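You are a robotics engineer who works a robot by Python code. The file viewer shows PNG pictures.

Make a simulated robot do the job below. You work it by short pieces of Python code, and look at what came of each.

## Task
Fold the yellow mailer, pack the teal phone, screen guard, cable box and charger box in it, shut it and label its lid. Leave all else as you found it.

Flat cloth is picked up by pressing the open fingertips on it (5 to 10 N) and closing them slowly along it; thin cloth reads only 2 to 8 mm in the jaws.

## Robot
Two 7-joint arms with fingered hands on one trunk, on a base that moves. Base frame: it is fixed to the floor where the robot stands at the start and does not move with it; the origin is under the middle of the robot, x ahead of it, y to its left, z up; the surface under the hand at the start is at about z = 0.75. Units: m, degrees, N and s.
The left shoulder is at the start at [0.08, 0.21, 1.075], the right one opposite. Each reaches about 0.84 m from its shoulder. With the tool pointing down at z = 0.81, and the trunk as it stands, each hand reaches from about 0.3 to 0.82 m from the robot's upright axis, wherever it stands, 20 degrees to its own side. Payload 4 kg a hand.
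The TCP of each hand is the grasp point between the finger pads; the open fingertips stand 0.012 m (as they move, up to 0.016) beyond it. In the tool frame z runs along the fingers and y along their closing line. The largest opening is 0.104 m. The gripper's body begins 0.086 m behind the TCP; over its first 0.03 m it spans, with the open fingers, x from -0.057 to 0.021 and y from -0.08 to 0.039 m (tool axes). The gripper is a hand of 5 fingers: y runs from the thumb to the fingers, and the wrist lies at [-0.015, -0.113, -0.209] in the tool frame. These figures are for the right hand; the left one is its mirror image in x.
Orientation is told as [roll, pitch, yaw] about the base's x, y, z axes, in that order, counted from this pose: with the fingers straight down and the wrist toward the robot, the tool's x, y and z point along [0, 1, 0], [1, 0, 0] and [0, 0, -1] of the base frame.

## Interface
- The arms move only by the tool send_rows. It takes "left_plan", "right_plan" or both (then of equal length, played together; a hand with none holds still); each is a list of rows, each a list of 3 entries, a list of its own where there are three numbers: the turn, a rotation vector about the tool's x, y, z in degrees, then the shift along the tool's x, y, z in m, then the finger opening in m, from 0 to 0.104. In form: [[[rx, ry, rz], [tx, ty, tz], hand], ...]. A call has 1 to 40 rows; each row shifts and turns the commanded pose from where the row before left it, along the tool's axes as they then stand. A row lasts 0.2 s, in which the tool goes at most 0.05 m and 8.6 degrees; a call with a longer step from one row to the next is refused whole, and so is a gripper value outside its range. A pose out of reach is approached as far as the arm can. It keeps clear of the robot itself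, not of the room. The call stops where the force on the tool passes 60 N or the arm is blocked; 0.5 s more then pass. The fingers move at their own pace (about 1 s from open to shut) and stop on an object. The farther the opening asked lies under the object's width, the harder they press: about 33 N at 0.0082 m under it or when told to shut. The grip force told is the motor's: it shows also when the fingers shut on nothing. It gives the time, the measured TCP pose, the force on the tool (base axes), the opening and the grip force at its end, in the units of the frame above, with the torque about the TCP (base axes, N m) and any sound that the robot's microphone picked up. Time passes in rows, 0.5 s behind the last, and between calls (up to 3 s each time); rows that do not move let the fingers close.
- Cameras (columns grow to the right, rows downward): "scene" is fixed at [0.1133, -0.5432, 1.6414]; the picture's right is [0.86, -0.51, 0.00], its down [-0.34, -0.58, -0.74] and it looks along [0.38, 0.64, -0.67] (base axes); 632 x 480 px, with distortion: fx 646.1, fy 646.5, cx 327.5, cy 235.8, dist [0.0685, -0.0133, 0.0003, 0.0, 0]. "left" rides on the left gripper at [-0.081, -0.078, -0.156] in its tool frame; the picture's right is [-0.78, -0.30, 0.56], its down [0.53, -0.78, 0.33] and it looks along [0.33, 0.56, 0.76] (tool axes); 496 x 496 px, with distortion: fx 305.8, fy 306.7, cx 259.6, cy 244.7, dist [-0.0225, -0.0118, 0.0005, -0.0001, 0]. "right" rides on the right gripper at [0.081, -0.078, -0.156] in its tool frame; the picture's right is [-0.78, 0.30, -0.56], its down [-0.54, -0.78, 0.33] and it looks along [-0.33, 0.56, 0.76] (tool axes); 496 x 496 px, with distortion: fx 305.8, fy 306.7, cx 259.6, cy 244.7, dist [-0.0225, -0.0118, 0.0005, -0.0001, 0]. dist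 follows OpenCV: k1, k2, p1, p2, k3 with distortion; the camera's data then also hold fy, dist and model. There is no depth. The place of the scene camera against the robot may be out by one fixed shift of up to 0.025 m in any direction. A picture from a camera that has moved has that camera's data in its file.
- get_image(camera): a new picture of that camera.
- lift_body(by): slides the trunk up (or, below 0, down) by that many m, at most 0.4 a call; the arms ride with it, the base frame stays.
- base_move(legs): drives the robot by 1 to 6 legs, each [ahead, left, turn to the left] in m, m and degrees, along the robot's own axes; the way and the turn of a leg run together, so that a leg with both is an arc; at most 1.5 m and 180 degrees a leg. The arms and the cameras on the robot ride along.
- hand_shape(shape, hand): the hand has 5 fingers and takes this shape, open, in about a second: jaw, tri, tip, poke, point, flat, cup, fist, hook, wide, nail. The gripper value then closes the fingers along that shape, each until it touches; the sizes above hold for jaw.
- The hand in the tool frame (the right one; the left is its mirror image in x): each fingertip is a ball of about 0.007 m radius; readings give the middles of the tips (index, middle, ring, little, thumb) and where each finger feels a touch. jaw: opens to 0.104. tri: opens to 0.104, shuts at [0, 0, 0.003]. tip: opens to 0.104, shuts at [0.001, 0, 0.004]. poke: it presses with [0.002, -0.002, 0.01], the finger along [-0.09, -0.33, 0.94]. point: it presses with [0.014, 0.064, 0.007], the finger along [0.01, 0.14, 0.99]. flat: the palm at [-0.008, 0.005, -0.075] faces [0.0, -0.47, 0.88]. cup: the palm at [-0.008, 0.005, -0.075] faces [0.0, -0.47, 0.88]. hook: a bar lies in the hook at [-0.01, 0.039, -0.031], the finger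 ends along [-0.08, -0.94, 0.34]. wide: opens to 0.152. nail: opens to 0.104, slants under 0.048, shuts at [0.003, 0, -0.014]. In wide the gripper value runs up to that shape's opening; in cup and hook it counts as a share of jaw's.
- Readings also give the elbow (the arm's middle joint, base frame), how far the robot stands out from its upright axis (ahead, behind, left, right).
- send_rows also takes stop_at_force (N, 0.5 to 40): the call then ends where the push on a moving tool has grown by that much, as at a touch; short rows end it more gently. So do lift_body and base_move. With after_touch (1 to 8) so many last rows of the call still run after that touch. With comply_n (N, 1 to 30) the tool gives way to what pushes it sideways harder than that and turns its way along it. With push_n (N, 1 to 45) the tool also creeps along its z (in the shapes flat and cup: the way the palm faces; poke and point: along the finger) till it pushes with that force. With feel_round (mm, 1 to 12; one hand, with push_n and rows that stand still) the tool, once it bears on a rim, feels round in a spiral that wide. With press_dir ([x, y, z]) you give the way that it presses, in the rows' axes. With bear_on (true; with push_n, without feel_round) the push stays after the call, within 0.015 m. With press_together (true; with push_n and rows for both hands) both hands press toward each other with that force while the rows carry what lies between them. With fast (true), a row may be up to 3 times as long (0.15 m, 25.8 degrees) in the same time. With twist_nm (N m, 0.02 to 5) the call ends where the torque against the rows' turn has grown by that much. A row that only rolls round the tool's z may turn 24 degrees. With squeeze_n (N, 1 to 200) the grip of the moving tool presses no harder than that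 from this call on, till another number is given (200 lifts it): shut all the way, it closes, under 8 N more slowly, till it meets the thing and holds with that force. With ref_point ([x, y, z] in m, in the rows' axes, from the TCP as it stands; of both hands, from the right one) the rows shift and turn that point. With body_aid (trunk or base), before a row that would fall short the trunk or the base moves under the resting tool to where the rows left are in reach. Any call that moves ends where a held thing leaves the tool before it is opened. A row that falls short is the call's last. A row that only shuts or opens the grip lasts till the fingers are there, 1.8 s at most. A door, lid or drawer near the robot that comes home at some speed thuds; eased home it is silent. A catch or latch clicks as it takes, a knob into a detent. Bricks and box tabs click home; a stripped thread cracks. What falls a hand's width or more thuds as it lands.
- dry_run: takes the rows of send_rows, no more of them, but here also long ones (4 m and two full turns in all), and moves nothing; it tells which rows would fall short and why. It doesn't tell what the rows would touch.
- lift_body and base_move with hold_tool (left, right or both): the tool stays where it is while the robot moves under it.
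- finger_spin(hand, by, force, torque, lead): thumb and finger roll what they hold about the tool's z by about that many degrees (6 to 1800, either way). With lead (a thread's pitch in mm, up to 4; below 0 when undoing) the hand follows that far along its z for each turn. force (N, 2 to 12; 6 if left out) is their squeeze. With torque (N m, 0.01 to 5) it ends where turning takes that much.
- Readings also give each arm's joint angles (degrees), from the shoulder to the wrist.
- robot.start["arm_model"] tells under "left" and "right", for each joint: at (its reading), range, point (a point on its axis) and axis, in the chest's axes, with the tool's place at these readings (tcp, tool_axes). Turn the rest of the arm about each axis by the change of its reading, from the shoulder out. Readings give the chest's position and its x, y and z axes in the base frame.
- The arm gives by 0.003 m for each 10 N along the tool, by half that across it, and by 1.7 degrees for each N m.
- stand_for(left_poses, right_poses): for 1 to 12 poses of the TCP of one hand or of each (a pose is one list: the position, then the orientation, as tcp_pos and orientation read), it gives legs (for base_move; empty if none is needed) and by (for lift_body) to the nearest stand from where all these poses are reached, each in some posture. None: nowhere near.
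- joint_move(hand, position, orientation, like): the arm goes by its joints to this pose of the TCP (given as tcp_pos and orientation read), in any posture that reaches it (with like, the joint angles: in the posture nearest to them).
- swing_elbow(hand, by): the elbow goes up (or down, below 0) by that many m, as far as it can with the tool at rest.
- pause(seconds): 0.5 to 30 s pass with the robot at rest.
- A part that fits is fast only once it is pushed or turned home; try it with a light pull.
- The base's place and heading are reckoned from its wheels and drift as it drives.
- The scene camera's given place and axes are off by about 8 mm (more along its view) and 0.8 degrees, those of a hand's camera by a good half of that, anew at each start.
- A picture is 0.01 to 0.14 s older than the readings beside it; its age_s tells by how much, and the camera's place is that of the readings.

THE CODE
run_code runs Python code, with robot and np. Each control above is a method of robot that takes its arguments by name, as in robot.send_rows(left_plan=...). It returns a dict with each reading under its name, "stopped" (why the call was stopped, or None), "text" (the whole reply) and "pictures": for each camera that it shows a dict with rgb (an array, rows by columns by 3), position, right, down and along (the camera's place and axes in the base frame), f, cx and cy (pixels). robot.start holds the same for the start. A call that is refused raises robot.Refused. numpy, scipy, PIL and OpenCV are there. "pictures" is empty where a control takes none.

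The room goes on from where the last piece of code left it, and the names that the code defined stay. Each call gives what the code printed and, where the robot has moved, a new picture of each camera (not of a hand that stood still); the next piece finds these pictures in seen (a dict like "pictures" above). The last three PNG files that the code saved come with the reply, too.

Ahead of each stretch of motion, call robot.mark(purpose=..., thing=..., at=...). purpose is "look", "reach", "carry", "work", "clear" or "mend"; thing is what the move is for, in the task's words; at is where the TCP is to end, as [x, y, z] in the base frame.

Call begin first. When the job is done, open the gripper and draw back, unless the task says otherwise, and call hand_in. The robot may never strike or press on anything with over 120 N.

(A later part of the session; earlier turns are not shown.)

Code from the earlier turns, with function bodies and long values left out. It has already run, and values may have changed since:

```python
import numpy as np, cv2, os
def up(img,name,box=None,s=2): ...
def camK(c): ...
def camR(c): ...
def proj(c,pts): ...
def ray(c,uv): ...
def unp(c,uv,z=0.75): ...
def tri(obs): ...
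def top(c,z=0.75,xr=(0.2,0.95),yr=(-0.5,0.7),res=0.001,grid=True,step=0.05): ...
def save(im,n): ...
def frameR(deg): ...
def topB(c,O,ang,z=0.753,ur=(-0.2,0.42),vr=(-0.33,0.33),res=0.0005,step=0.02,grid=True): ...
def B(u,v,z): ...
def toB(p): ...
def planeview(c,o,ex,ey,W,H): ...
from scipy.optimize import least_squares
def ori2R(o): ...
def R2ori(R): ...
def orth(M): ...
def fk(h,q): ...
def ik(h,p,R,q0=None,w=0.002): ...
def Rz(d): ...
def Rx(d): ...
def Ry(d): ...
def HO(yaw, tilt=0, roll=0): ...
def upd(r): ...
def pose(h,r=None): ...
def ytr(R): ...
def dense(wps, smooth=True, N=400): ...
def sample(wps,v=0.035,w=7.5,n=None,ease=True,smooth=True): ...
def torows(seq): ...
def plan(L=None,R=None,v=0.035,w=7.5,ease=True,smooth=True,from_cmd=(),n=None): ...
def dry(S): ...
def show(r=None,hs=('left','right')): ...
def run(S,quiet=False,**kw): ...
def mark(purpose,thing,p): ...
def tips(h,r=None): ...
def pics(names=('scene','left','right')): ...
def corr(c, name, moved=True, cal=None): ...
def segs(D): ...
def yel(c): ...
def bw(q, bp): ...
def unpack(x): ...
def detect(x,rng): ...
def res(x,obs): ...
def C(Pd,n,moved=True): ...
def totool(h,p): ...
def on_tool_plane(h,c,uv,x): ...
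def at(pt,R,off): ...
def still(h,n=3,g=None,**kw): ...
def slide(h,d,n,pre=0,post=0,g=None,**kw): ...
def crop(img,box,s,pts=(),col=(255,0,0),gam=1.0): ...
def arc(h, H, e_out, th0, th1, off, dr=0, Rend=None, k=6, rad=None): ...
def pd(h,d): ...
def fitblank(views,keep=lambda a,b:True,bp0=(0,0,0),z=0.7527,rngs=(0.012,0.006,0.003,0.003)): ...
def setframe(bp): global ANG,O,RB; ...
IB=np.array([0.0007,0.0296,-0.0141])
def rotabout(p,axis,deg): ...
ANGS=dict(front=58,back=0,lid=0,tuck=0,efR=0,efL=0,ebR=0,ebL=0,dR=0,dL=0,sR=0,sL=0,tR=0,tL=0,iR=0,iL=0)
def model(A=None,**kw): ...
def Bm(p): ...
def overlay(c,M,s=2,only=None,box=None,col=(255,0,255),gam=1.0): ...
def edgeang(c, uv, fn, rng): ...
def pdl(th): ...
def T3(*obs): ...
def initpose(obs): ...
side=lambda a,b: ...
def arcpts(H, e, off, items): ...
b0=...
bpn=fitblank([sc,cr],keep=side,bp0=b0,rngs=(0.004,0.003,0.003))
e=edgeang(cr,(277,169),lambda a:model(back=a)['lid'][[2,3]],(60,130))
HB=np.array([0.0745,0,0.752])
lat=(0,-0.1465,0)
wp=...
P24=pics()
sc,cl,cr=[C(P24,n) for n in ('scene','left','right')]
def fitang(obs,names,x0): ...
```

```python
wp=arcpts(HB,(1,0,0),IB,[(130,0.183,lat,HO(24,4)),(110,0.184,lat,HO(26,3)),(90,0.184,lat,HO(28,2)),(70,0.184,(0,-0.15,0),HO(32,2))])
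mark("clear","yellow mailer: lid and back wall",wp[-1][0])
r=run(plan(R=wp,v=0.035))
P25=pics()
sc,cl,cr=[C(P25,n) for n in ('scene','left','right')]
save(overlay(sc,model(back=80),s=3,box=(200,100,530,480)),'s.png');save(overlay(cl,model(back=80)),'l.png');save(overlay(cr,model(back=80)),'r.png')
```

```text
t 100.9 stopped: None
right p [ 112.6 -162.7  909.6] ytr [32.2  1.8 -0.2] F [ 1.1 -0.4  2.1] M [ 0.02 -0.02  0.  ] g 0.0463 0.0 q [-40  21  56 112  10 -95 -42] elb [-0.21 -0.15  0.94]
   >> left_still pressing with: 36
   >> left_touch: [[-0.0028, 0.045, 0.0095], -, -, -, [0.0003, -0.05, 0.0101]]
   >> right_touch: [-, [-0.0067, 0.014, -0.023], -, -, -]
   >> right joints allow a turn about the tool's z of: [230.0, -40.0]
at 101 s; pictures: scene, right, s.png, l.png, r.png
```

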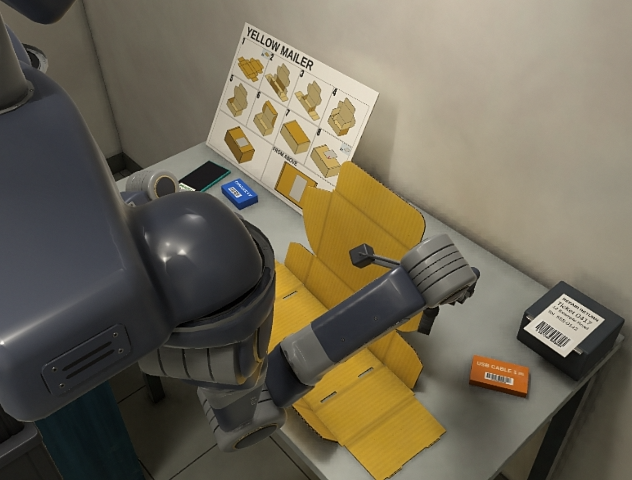

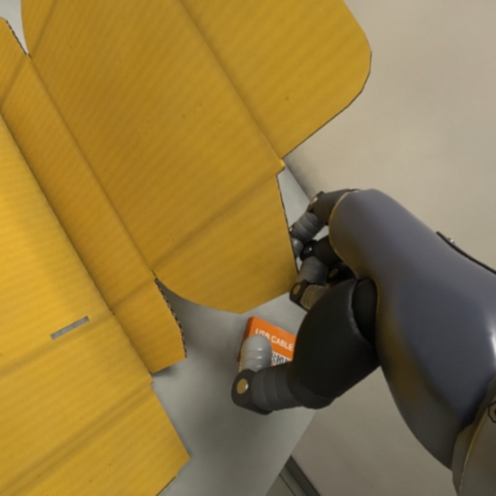

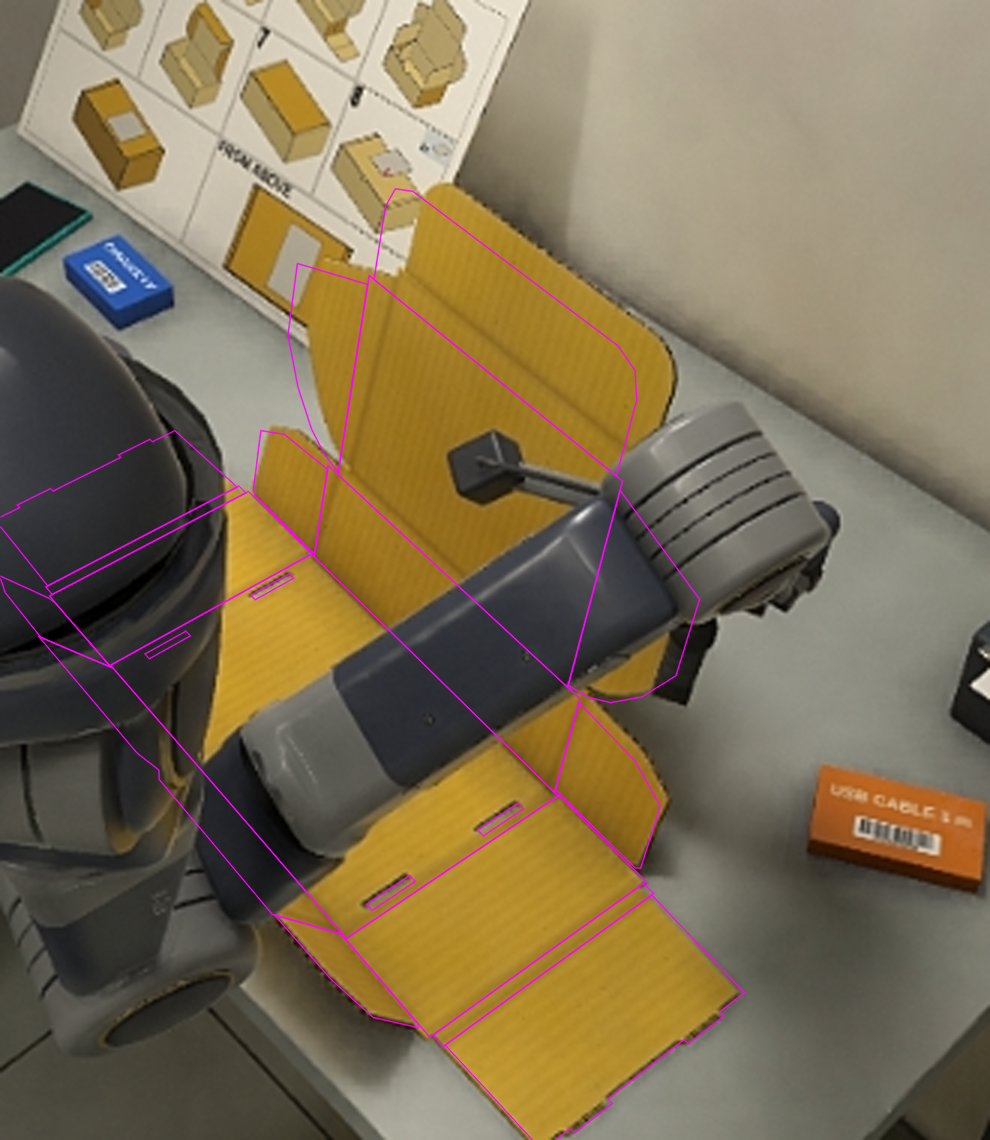

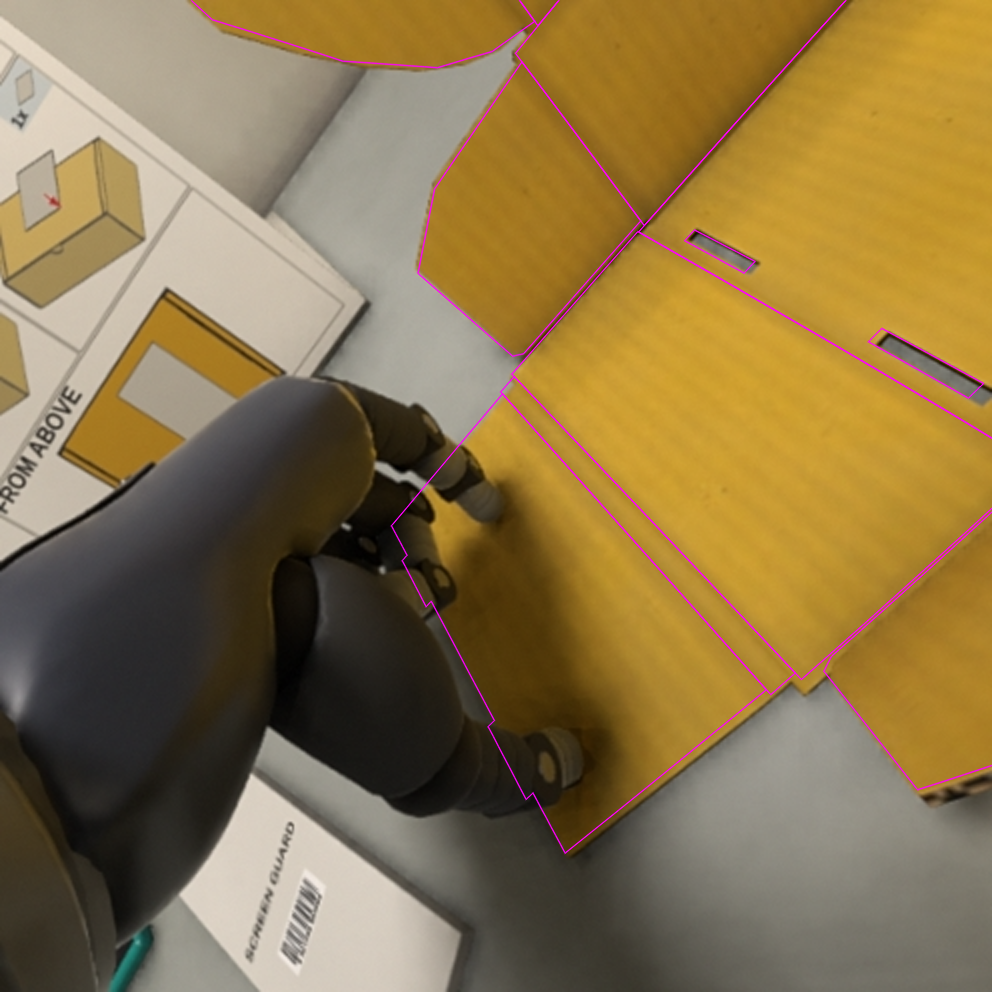

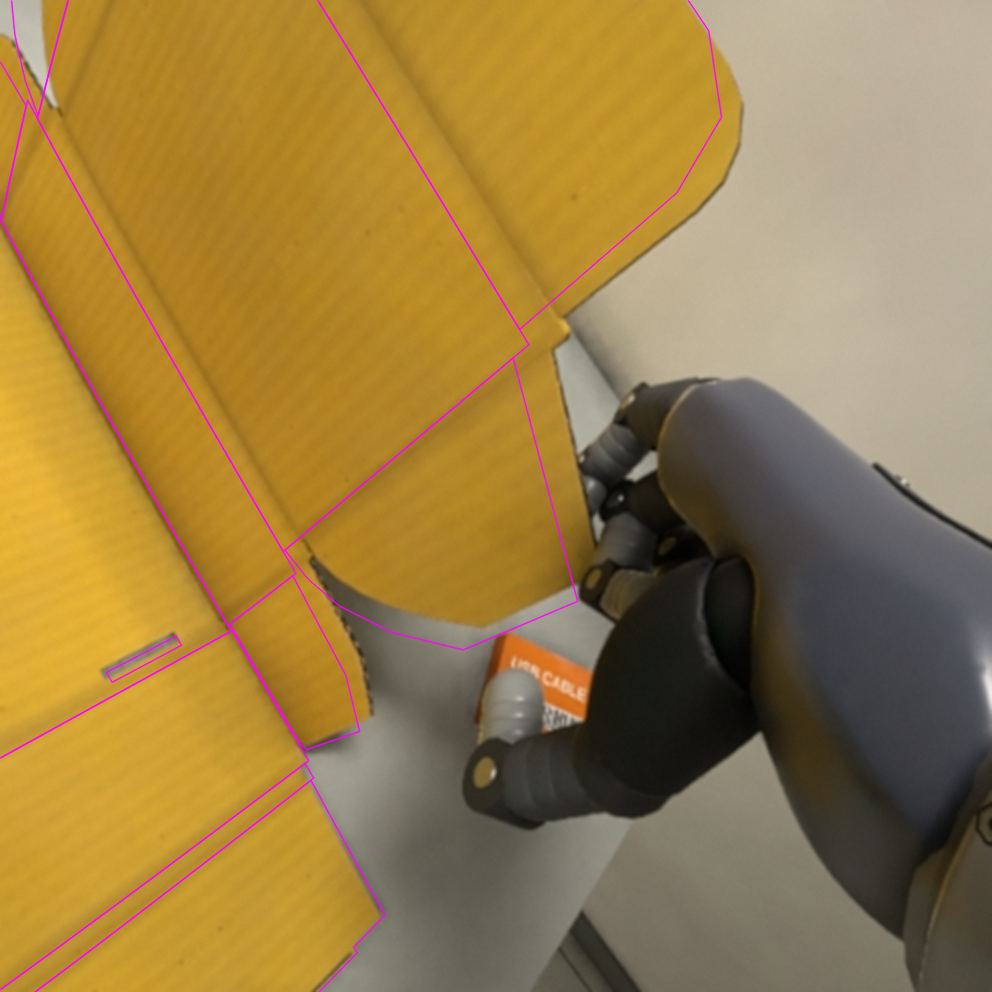

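```python
IU=np.array([0.0003,0.042,0.002])   # index tip at opening 0.07
p,R=pose('right')
wp=[(p+[0.002,-0.012,0.012],R),(at((0.135,-0.205,0.925),HO(50,6),IB),HO(50,6),0.05),(at((0.125,-0.215,0.86),HO(78,16),IU),HO(78,16),0.07),(at((0.112,-0.195,0.805),HO(90,20),IU),HO(90,20),0.07)]
mark("reach","yellow mailer: right back ear",wp[-1][0])
S=plan(R=wp); dry(S); r=run(S); print(r['right_fingertips'])
P26=pics()
sc,cl,cr=[C(P26,n) for n in ('scene','left','right')]
save(overlay(sc,model(back=80),s=3,box=(200,100,530,480)),'s.png');save(overlay(cr,model(back=80)),'r.png')
```

```text
10 rows; every row is in reach
right fingertips at the last pose, as now bent (base frame): [[0.583, -0.112, 0.815], [0.599, -0.154, 0.834], [0.615, -0.158, 0.842], [0.628, -0.159, 0.847], [0.591, -0.17, 0.795]]
t 104.1 stopped: None
right p [ 113.9 -234.5  792.8] ytr [90.  20.4  0.2] F [0.1 0.4 0.1] M [0. 0. 0.] g 0.0697 0.0 q [  18   32   20   55   40 -112 -112] elb [-0.12 -0.25  0.96]
   >> left_still pressing with: 36
   >> left_touch: [[-0.0032, 0.0452, 0.0097], -, -, -, [-0.0003, -0.049, 0.01]]
   >> right joints allow a turn about the tool's z of: [300.0, -80.0]
[[-0.0003, 0.0424, 0.0021], [-0.0086, -0.0049, -0.0468], [-0.0246, -0.0059, -0.0555], [-0.0368, -0.0078, -0.0625], [0.0, -0.0427, 0.0015]]
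at 104 s; pictures: scene, right, s.png, r.png
```

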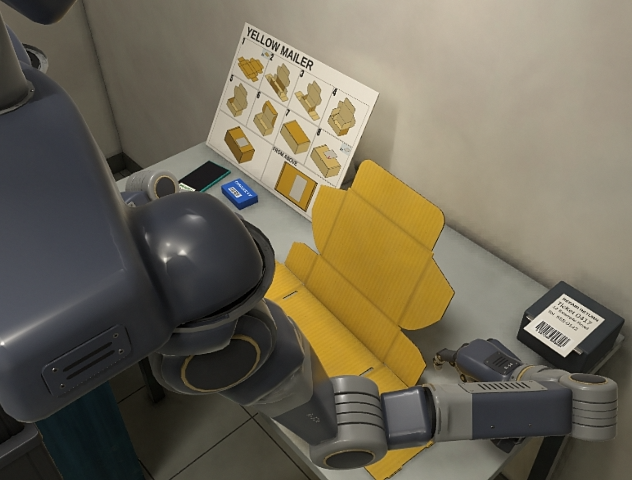

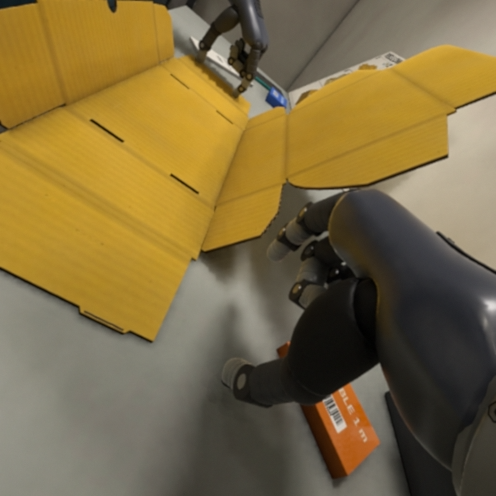

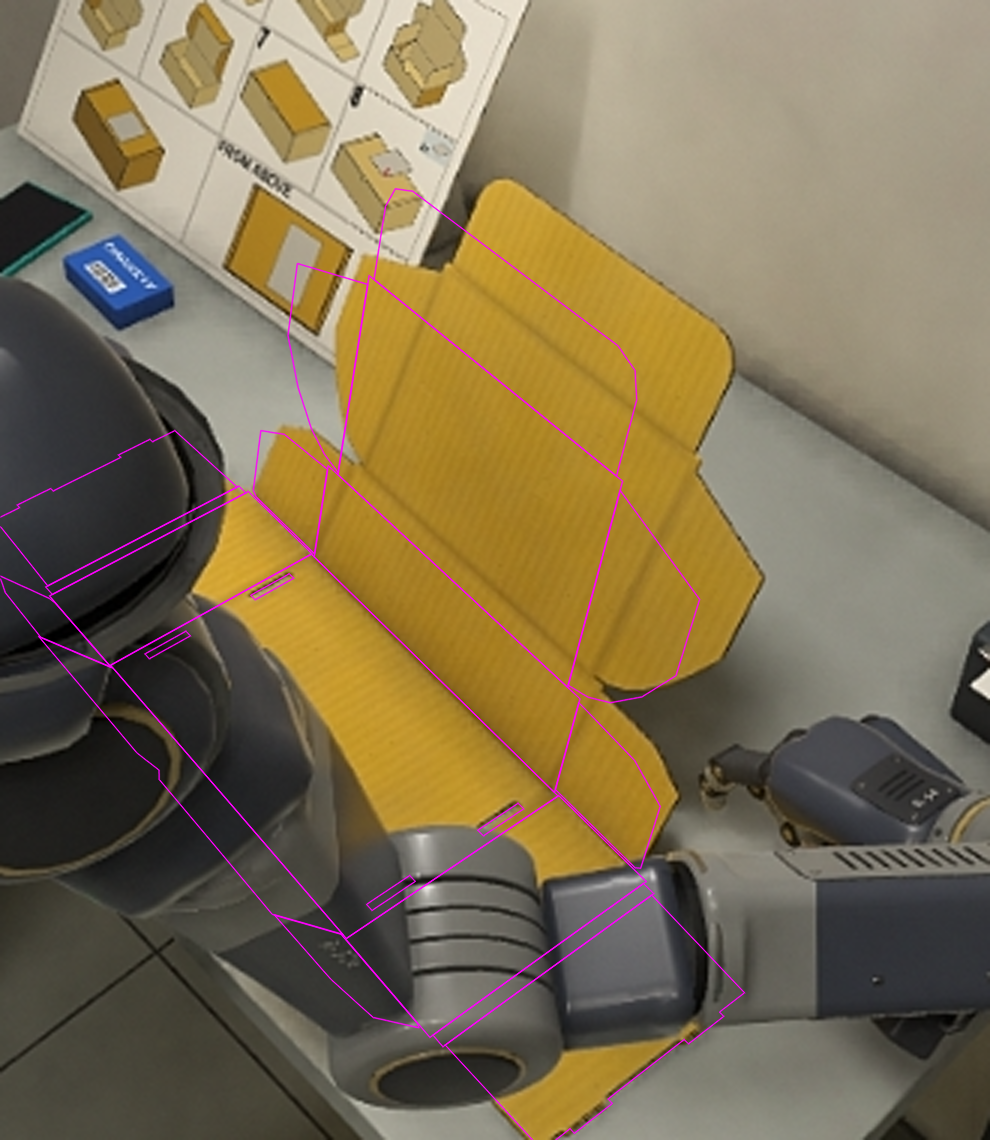

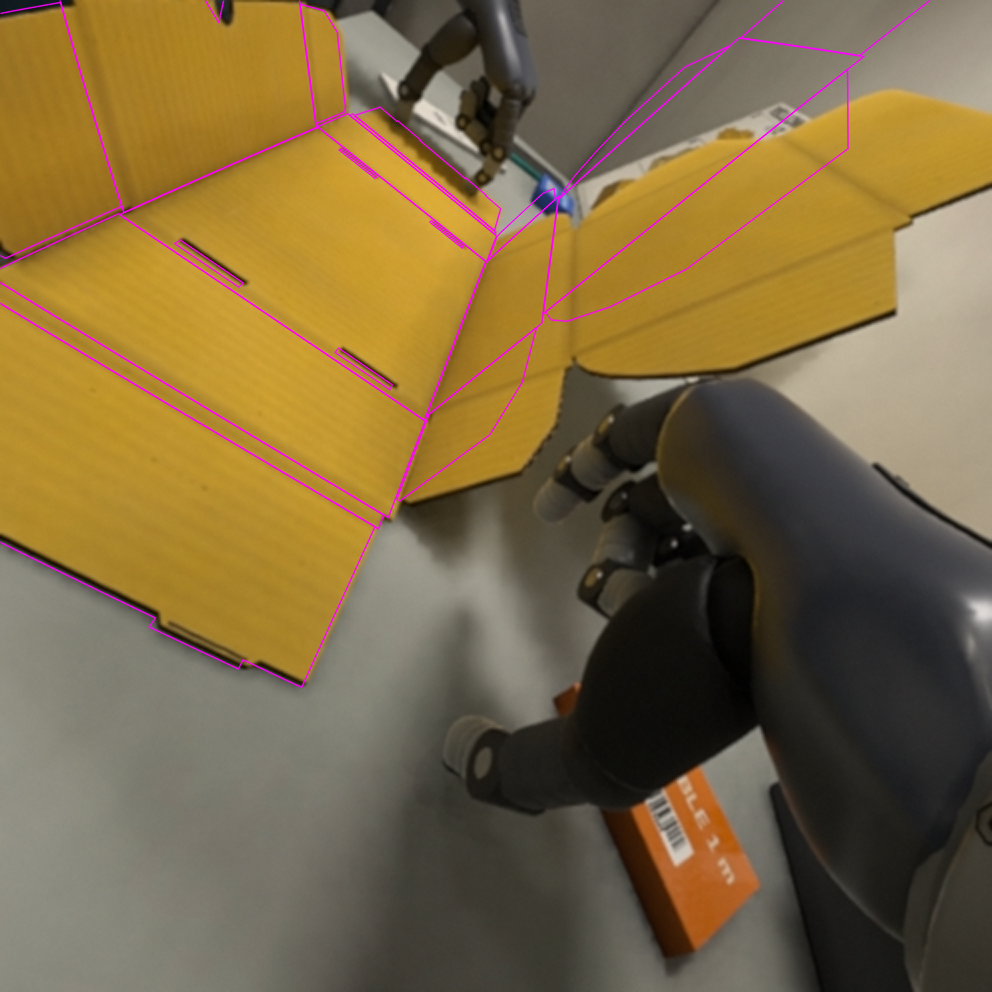

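```python
x=fitang([(sc,'ebR',3,(425.7,365.5)),(sc,'dR',5,(454.3,292.5)),(cr,'ebR',3,(259.5,234)),(cr,'dR',5,(447,155))],['back','lid'],[60,0])
ANGS['back']=x[0];ANGS['lid']=x[1]
def ip(pts,off): return [(at(np.array(q[:3])/1000,q[3],off),q[3])+tuple(q[4:]) for q in pts]
wp=ip([(118,-175,799,HO(90,20)),(88,-172,799,HO(90,20)),(62,-166,800,HO(90,20)),(45,-148,801,HO(88,20)),(39,-124,802,HO(86,20)),(44,-99,802,HO(84,20)),(55,-81,802,HO(82,20)),(68,-72,802,HO(80,20))],IU)
mark("work","yellow mailer: right back ear",wp[-1][0])
r=run(plan(R=wp,v=0.016))
P27=pics()
sc,cl,cr=[C(P27,n) for n in ('scene','left','right')]
save(overlay(cr,model(ebR=145)),'r.png');save(overlay(cl,model(ebR=145)),'l.png')
```

```text
{'back': np.float64(60.8), 'lid': np.float64(4.5)} [ 1.2 -0.5  1.3 -1.2 -1.7  0.8  1.5 -0.6]
t 107.3 stopped: None
right p [  61.2 -112.7  787.9] ytr [79.9 19.8  0.1] F [ 0.1 -0.  -0.4] M [ 0.01 -0.01 -0.01] g 0.0703 0.0 q [  0   7  17  84  54 -93 -91] elb [-0.25 -0.22  0.93]
   >> left_still pressing with: 36
   >> left_touch: [[-0.0032, 0.0454, 0.0093], -, -, -, [-0.0003, -0.0493, 0.0099]]
   >> right_touch: [[-0.0055, 0.045, 0.0091], -, -, -, -]
   >> right joints allow a turn about the tool's z of: [180.0, -140.0]
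at 107 s; pictures: scene, right, r.png, l.png
```

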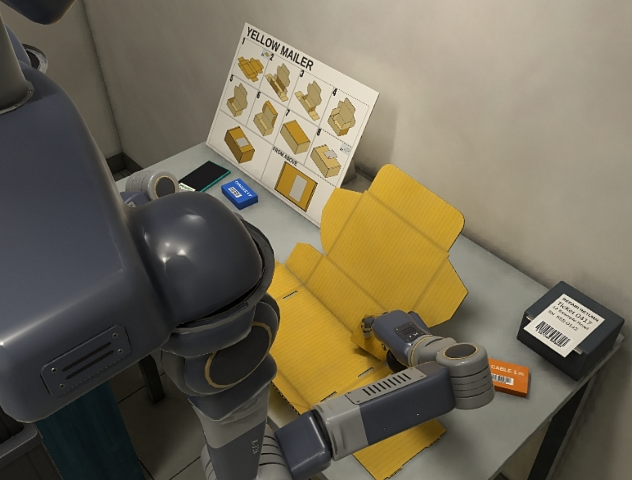

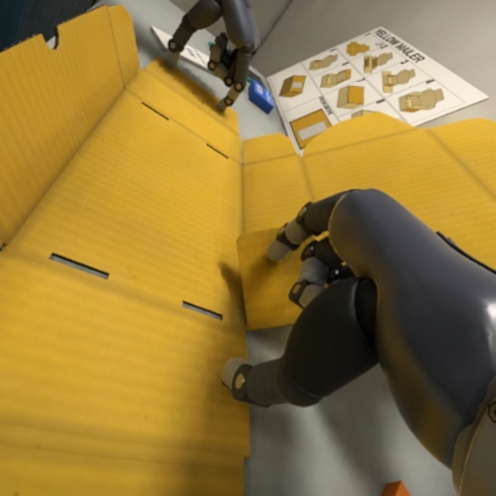

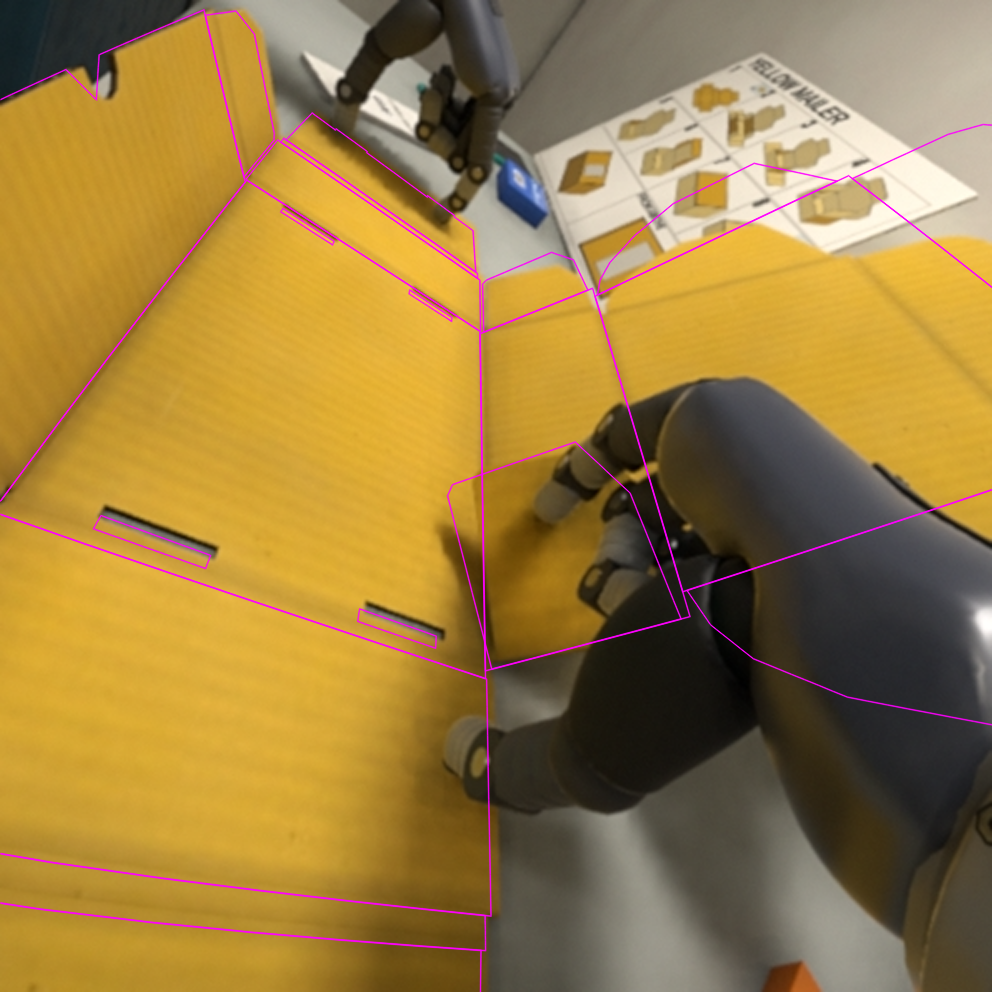

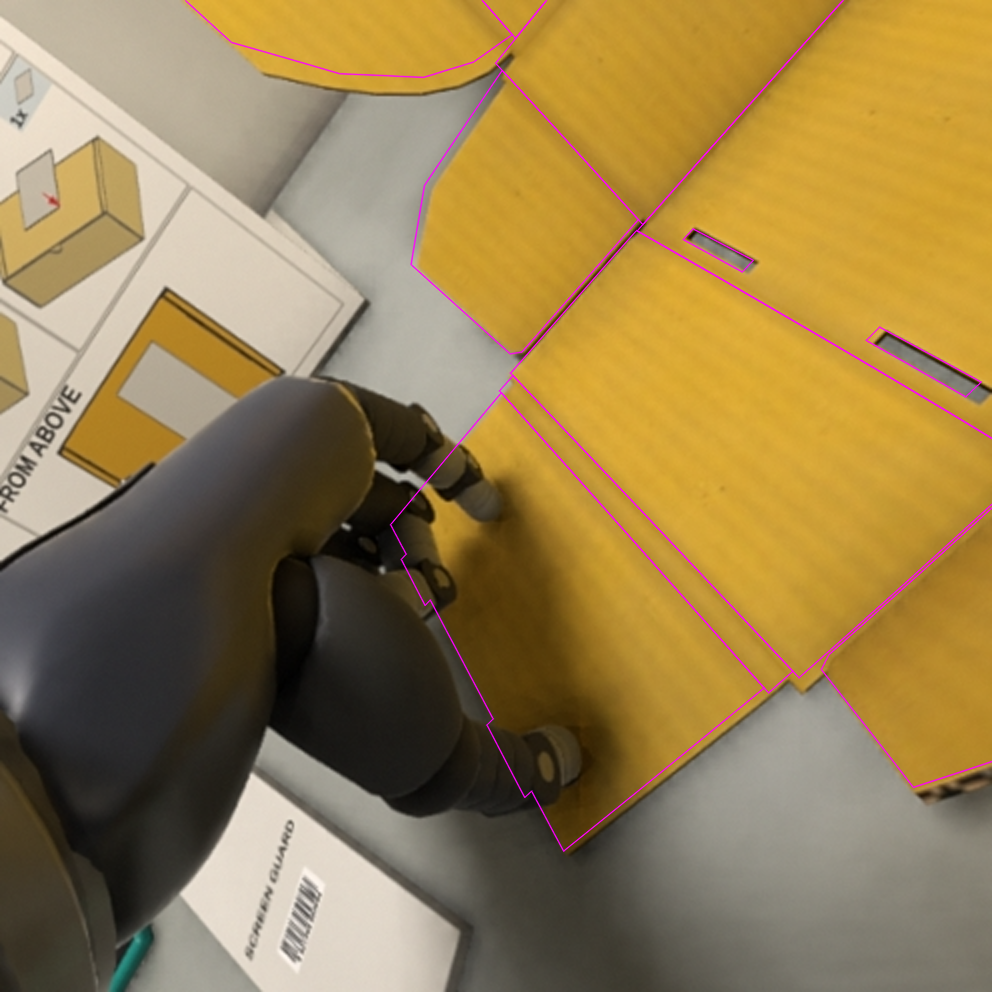

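```python
r=run(plan(R=ip([(82,-68,796,HO(80,20))],IU),v=0.01))
MID=np.array([0,0,0.002])
wp=ip([(55,-80,810,HO(80,20)),(28,-95,845,HO(82,15))],IU)+ip([(-60,-40,860,HO(86,5)),(-128,20,845,HO(90,0)),(-137,30,803,HO(90,0))],MID)
mark("reach","yellow mailer: front wall",wp[-1][0])
S=plan(R=wp,v=0.032); dry(S); r=run(S)
P28=pics()
sc,cl,cr=[C(P28,n) for n in ('scene','left','right')]
save(overlay(sc,model(ebR=75),s=3,box=(200,100,530,480)),'s.png');save(overlay(cr,model(ebR=75)),'r.png');save(overlay(cl,model(ebR=75)),'l.png')
```

```text
t 108.1 stopped: None
right p [  74.9 -107.3  784.1] ytr [80.  19.8  0.1] F [-1.4  0.3 -0.1] M [ 0.01 -0.    0.05] g 0.071 0.1 q [  0  10  17  80  54 -92 -92] elb [-0.24 -0.22  0.93]
   >> left_still pressing with: 36
   >> left_touch: [[-0.0028, 0.0463, 0.0109], -, -, -, [0.0004, -0.0496, 0.0096]]
   >> right_touch: [[-0.0052, 0.0459, 0.0101], -, -, -, -]
   >> right joints allow a turn about the tool's z of: [190.0, -130.0]
13 rows; every row is in reach
right fingertips at the last pose, as now bent (base frame): [[0.299, 0.138, 0.8], [0.314, 0.093, 0.85], [0.33, 0.092, 0.859], [0.342, 0.092, 0.865], [0.31, 0.053, 0.801]]
t 111.2 stopped: None
right p [-138.2   31.3  802.1] ytr [89.8 -0.  -0.3] F [-0.4  0.7 -0.5] M [-0.02  0.03 -0.02] g 0.0702 0.1 q [-25 -14 -14 114  24 -76 -49] elb [-0.34 -0.28  0.93]
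   >> left_still pressing with: 36
   >> left_touch: [[-0.0037, 0.0463, 0.0104], -, -, -, [0.0001, -0.048, 0.01]]
   >> right joints allow a turn about the tool's z of: [120.0, -210.0]
at 111 s; pictures: scene, right, s.png, r.png, l.png
```

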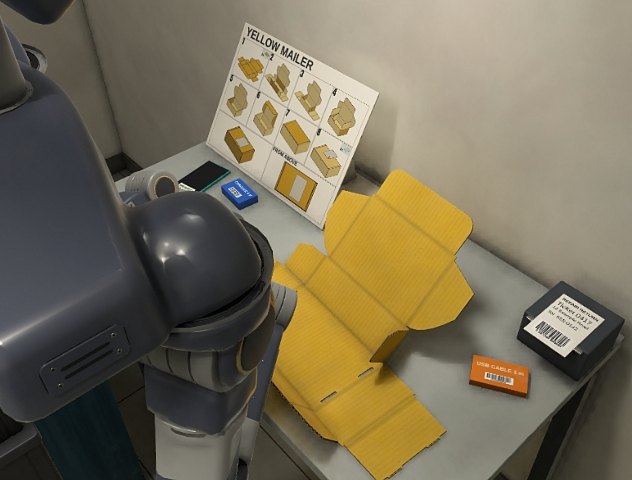

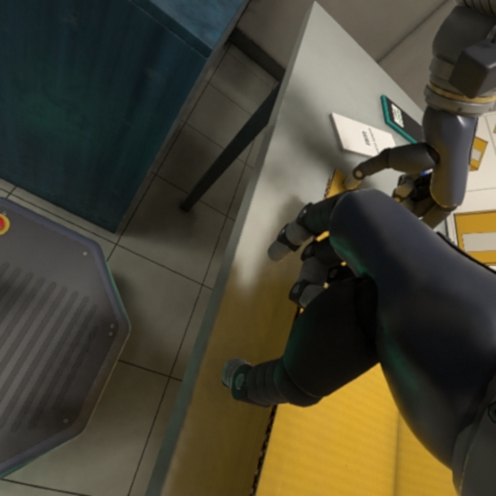

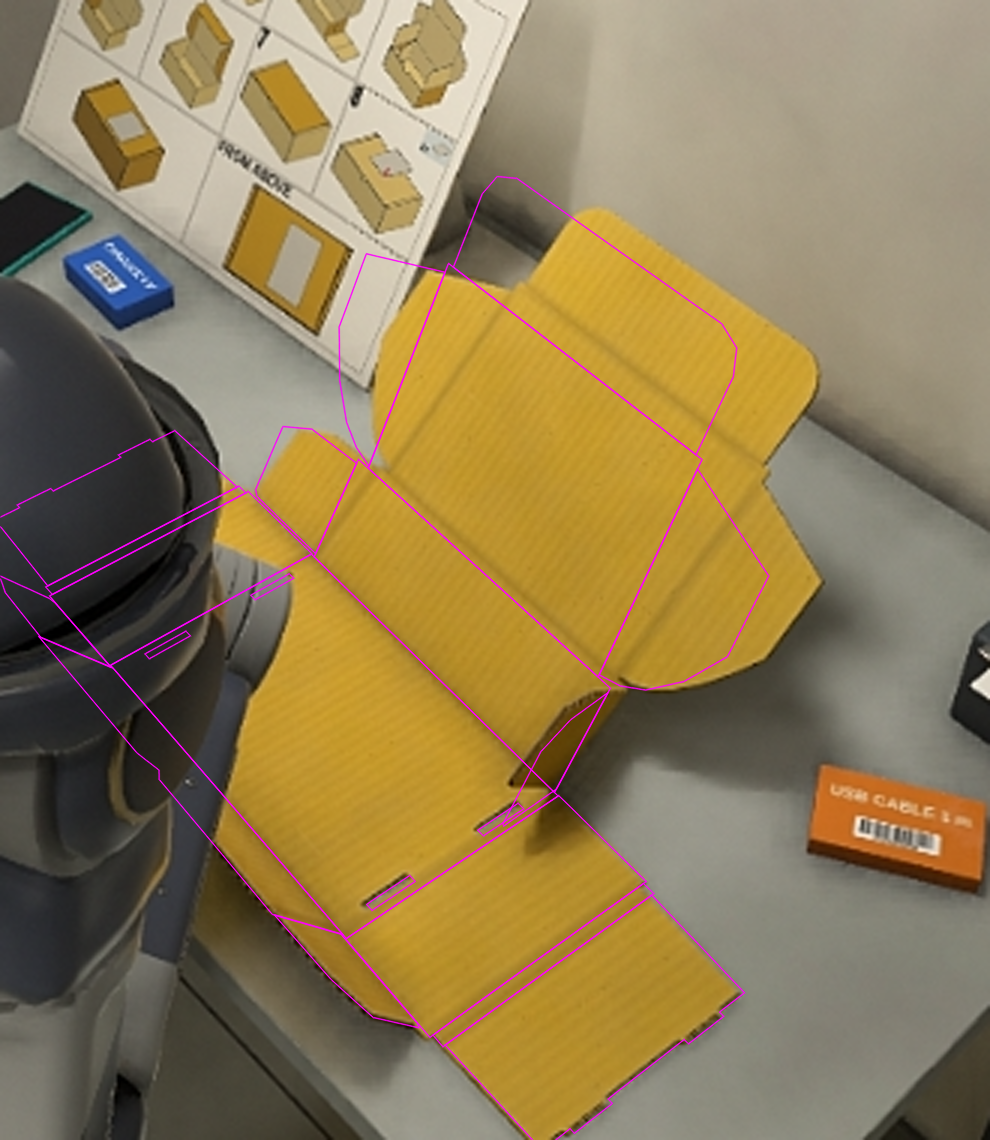

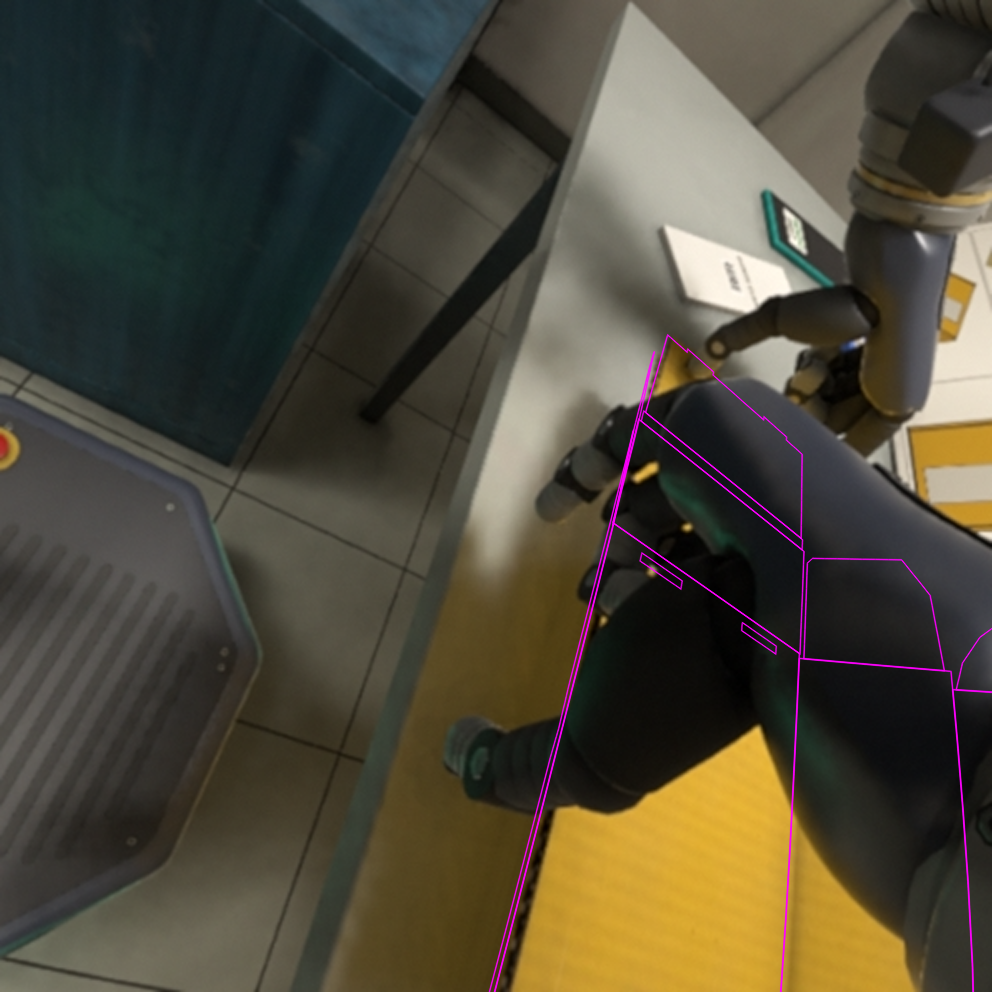

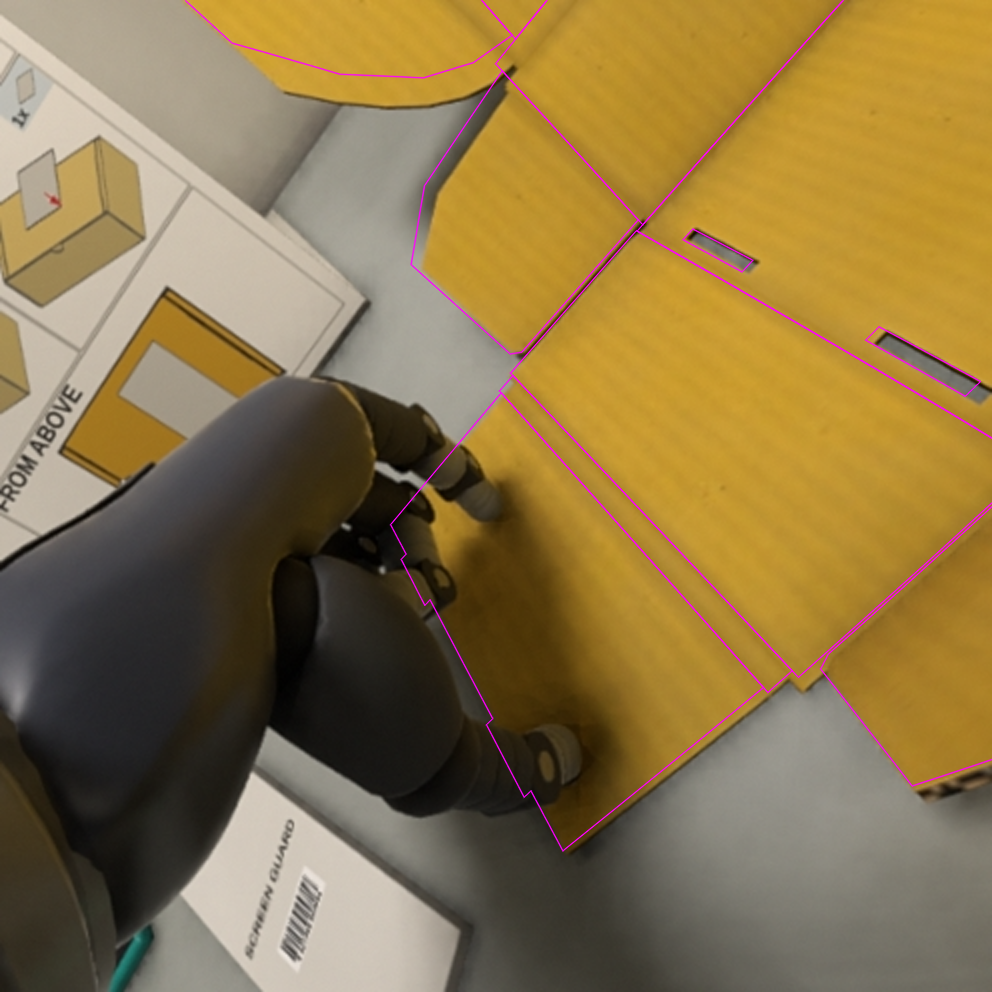

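```python
x=fitang([(sc,'ebL',3,(297.5,244)),(sc,'dR',5,(474,294)),(sc,'dL',5,(344,190)),(sc,'lid',3,(456,255)),(sc,'ebR',1,(370,361.5))],['back','lid','ebR'],[45,0,90])
ANGS['back'],ANGS['lid'],ANGS['ebR']=x
def frontpt(th,rad=0.061,off=0.0105):
    t=np.radians(th); return np.array([-0.0745,0.03,0.7525])+rad*np.array([-np.cos(t),0,np.sin(t)])-off*np.array([np.sin(t),0,np.cos(t)])
Rf=HO(90,0)
pts=[np.array([-0.122,0.03,0.802]),np.array([-0.104,0.03,0.809]),np.array([-0.086,0.03,0.813])]+[frontpt(t) for t in (105,120,135,150,162)]
wp=[(at(q,Rf,MID),Rf) for q in pts]
mark("work","yellow mailer: front wall",wp[-1][0])
r=run(plan(R=wp,v=0.016))
P29=pics()
sc,cl,cr=[C(P29,n) for n in ('scene','left','right')]
save(overlay(cl,model(front=162)),'l.png')
```

```text
{'back': np.float64(43.1), 'lid': np.float64(2.0), 'ebR': np.float64(82.3)} [ 1.8 -1.5  1.1 -1.2 -1.1 -0.7  0.5  1.  -0.2  0.2]
t 113.7 stopped: None
right p [-23.9  30.2 798. ] ytr [90.9  1.1 -0.2] F [-13.9  -2.7  25.2] M [0.28 0.02 0.28] g 0.0703 0.0 q [-18   5  -6  96  34 -83 -61] elb [-0.26 -0.23  0.92]
   >> left_still pressing with: 36
   >> left_touch: [[-0.0032, 0.0447, 0.0105], -, -, -, [-0.0011, -0.0449, 0.0107]]
   >> right_touch: [[-0.0035, 0.0442, 0.0107], -, -, -, [-0.0036, -0.0472, 0.0102]]
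   >> right joints allow a turn about the tool's z of: [140.0, -160.0]
at 116 s; pictures: scene, right, l.png
```

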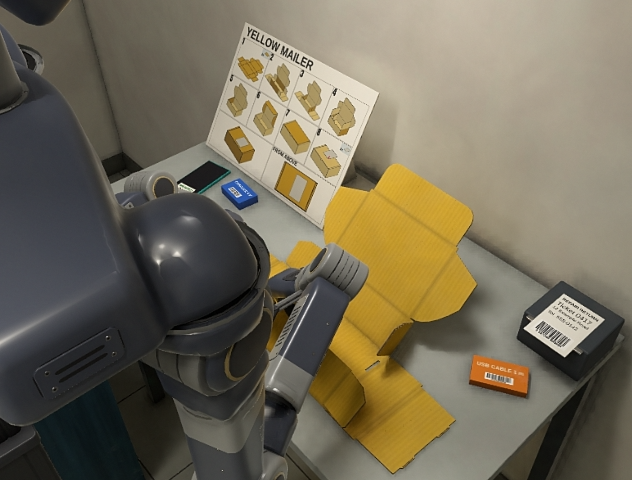

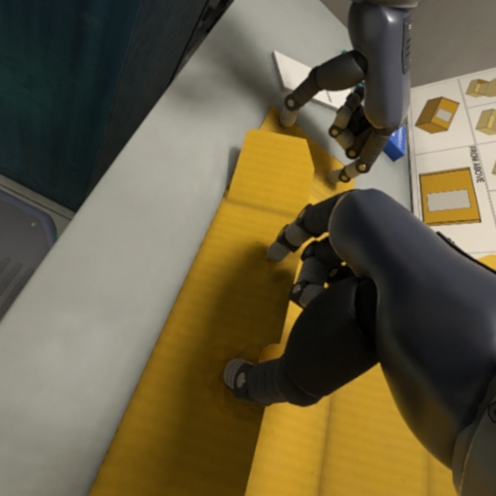

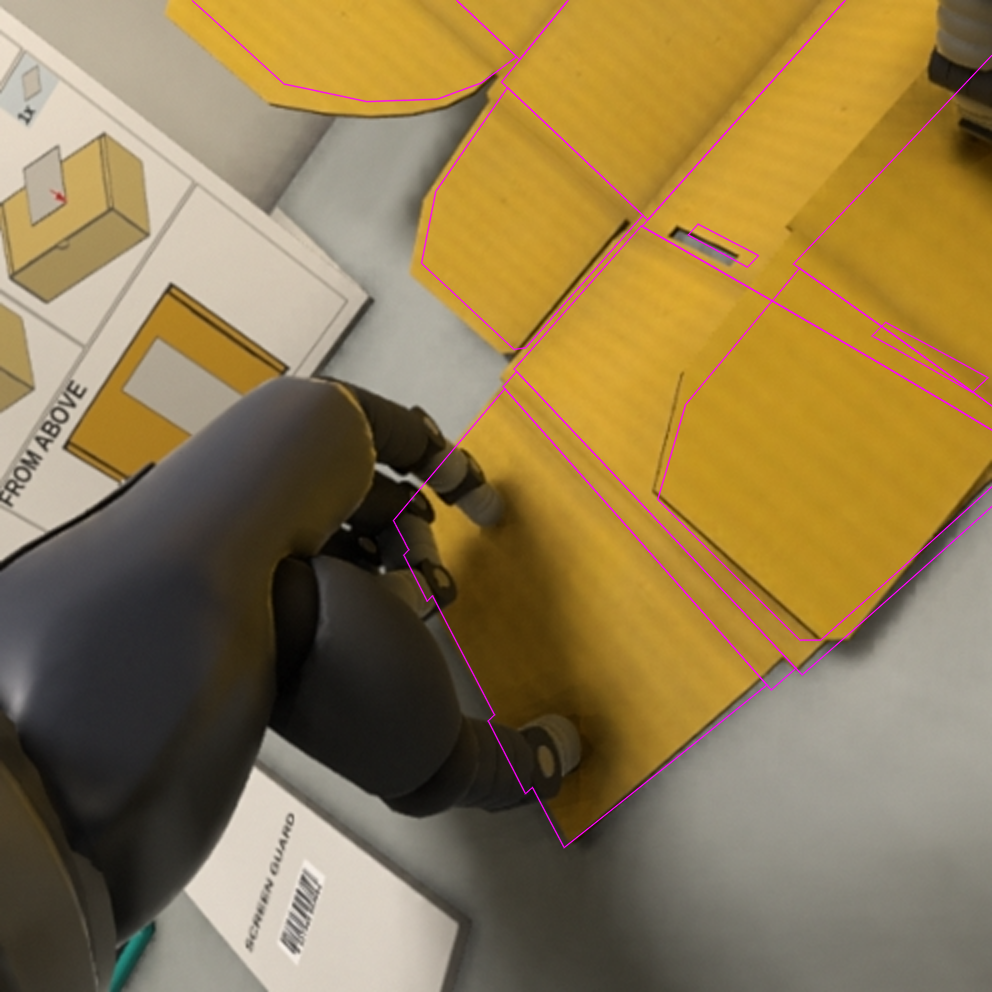

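```python
p,R=pose('right'); 
# the commanded pose lies at the planned end of the arc
pts=[frontpt(t)+[0.008,0,0] for t in (135,120,105)]+[np.array([-0.078,0.03,0.817]),np.array([-0.100,0.03,0.816]),np.array([-0.120,0.03,0.812])]
wp=[(at(q,Rf,MID),Rf) for q in pts]
mark("clear","yellow mailer: front wall",wp[-1][0])
r=run(plan(R=wp,v=0.024,from_cmd=('right',)))
P30=pics()
sc,cl,cr=[C(P30,n) for n in ('scene','left','right')]
b0=initpose([(sc,(0.069,-0.268),(455,421)),(sc,(-0.069,-0.268),(393,472))])
bpn=fitblank([sc,cl],keep=side,bp0=b0,rngs=(0.004,0.003,0.003))
setframe(bpn)
save(overlay(sc,model(front=70),s=3,box=(200,100,530,480)),'s.png');save(overlay(cl,model(front=70)),'l.png')
```

```text
t 118.8 stopped: None
right p [-120.2   28.9  816.3] ytr [90.   0.1 -0.1] F [-0.1 -0.2  0.3] M [0.02 0.01 0.  ] g 0.0705 0.0 q [-24 -10 -12 114  26 -80 -50] elb [-0.33 -0.26  0.93]
   >> left_still pressing with: 36
   >> left_touch: [[-0.0025, 0.0454, 0.0106], -, -, -, [-0.0034, -0.0447, 0.0095]]
   >> right joints allow a turn about the tool's z of: [110.0, -200.0]
init [16.   2.4] 1.63 [ 1.1 -1.2 -1.   0.9]
n 3 med 0.13 shift(u,v) mm [471.8   1.8] turn 0.69
frame [0.91197393 0.14556235] 8.055071718523617
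at 119 s; pictures: scene, right, s.png, l.png
```

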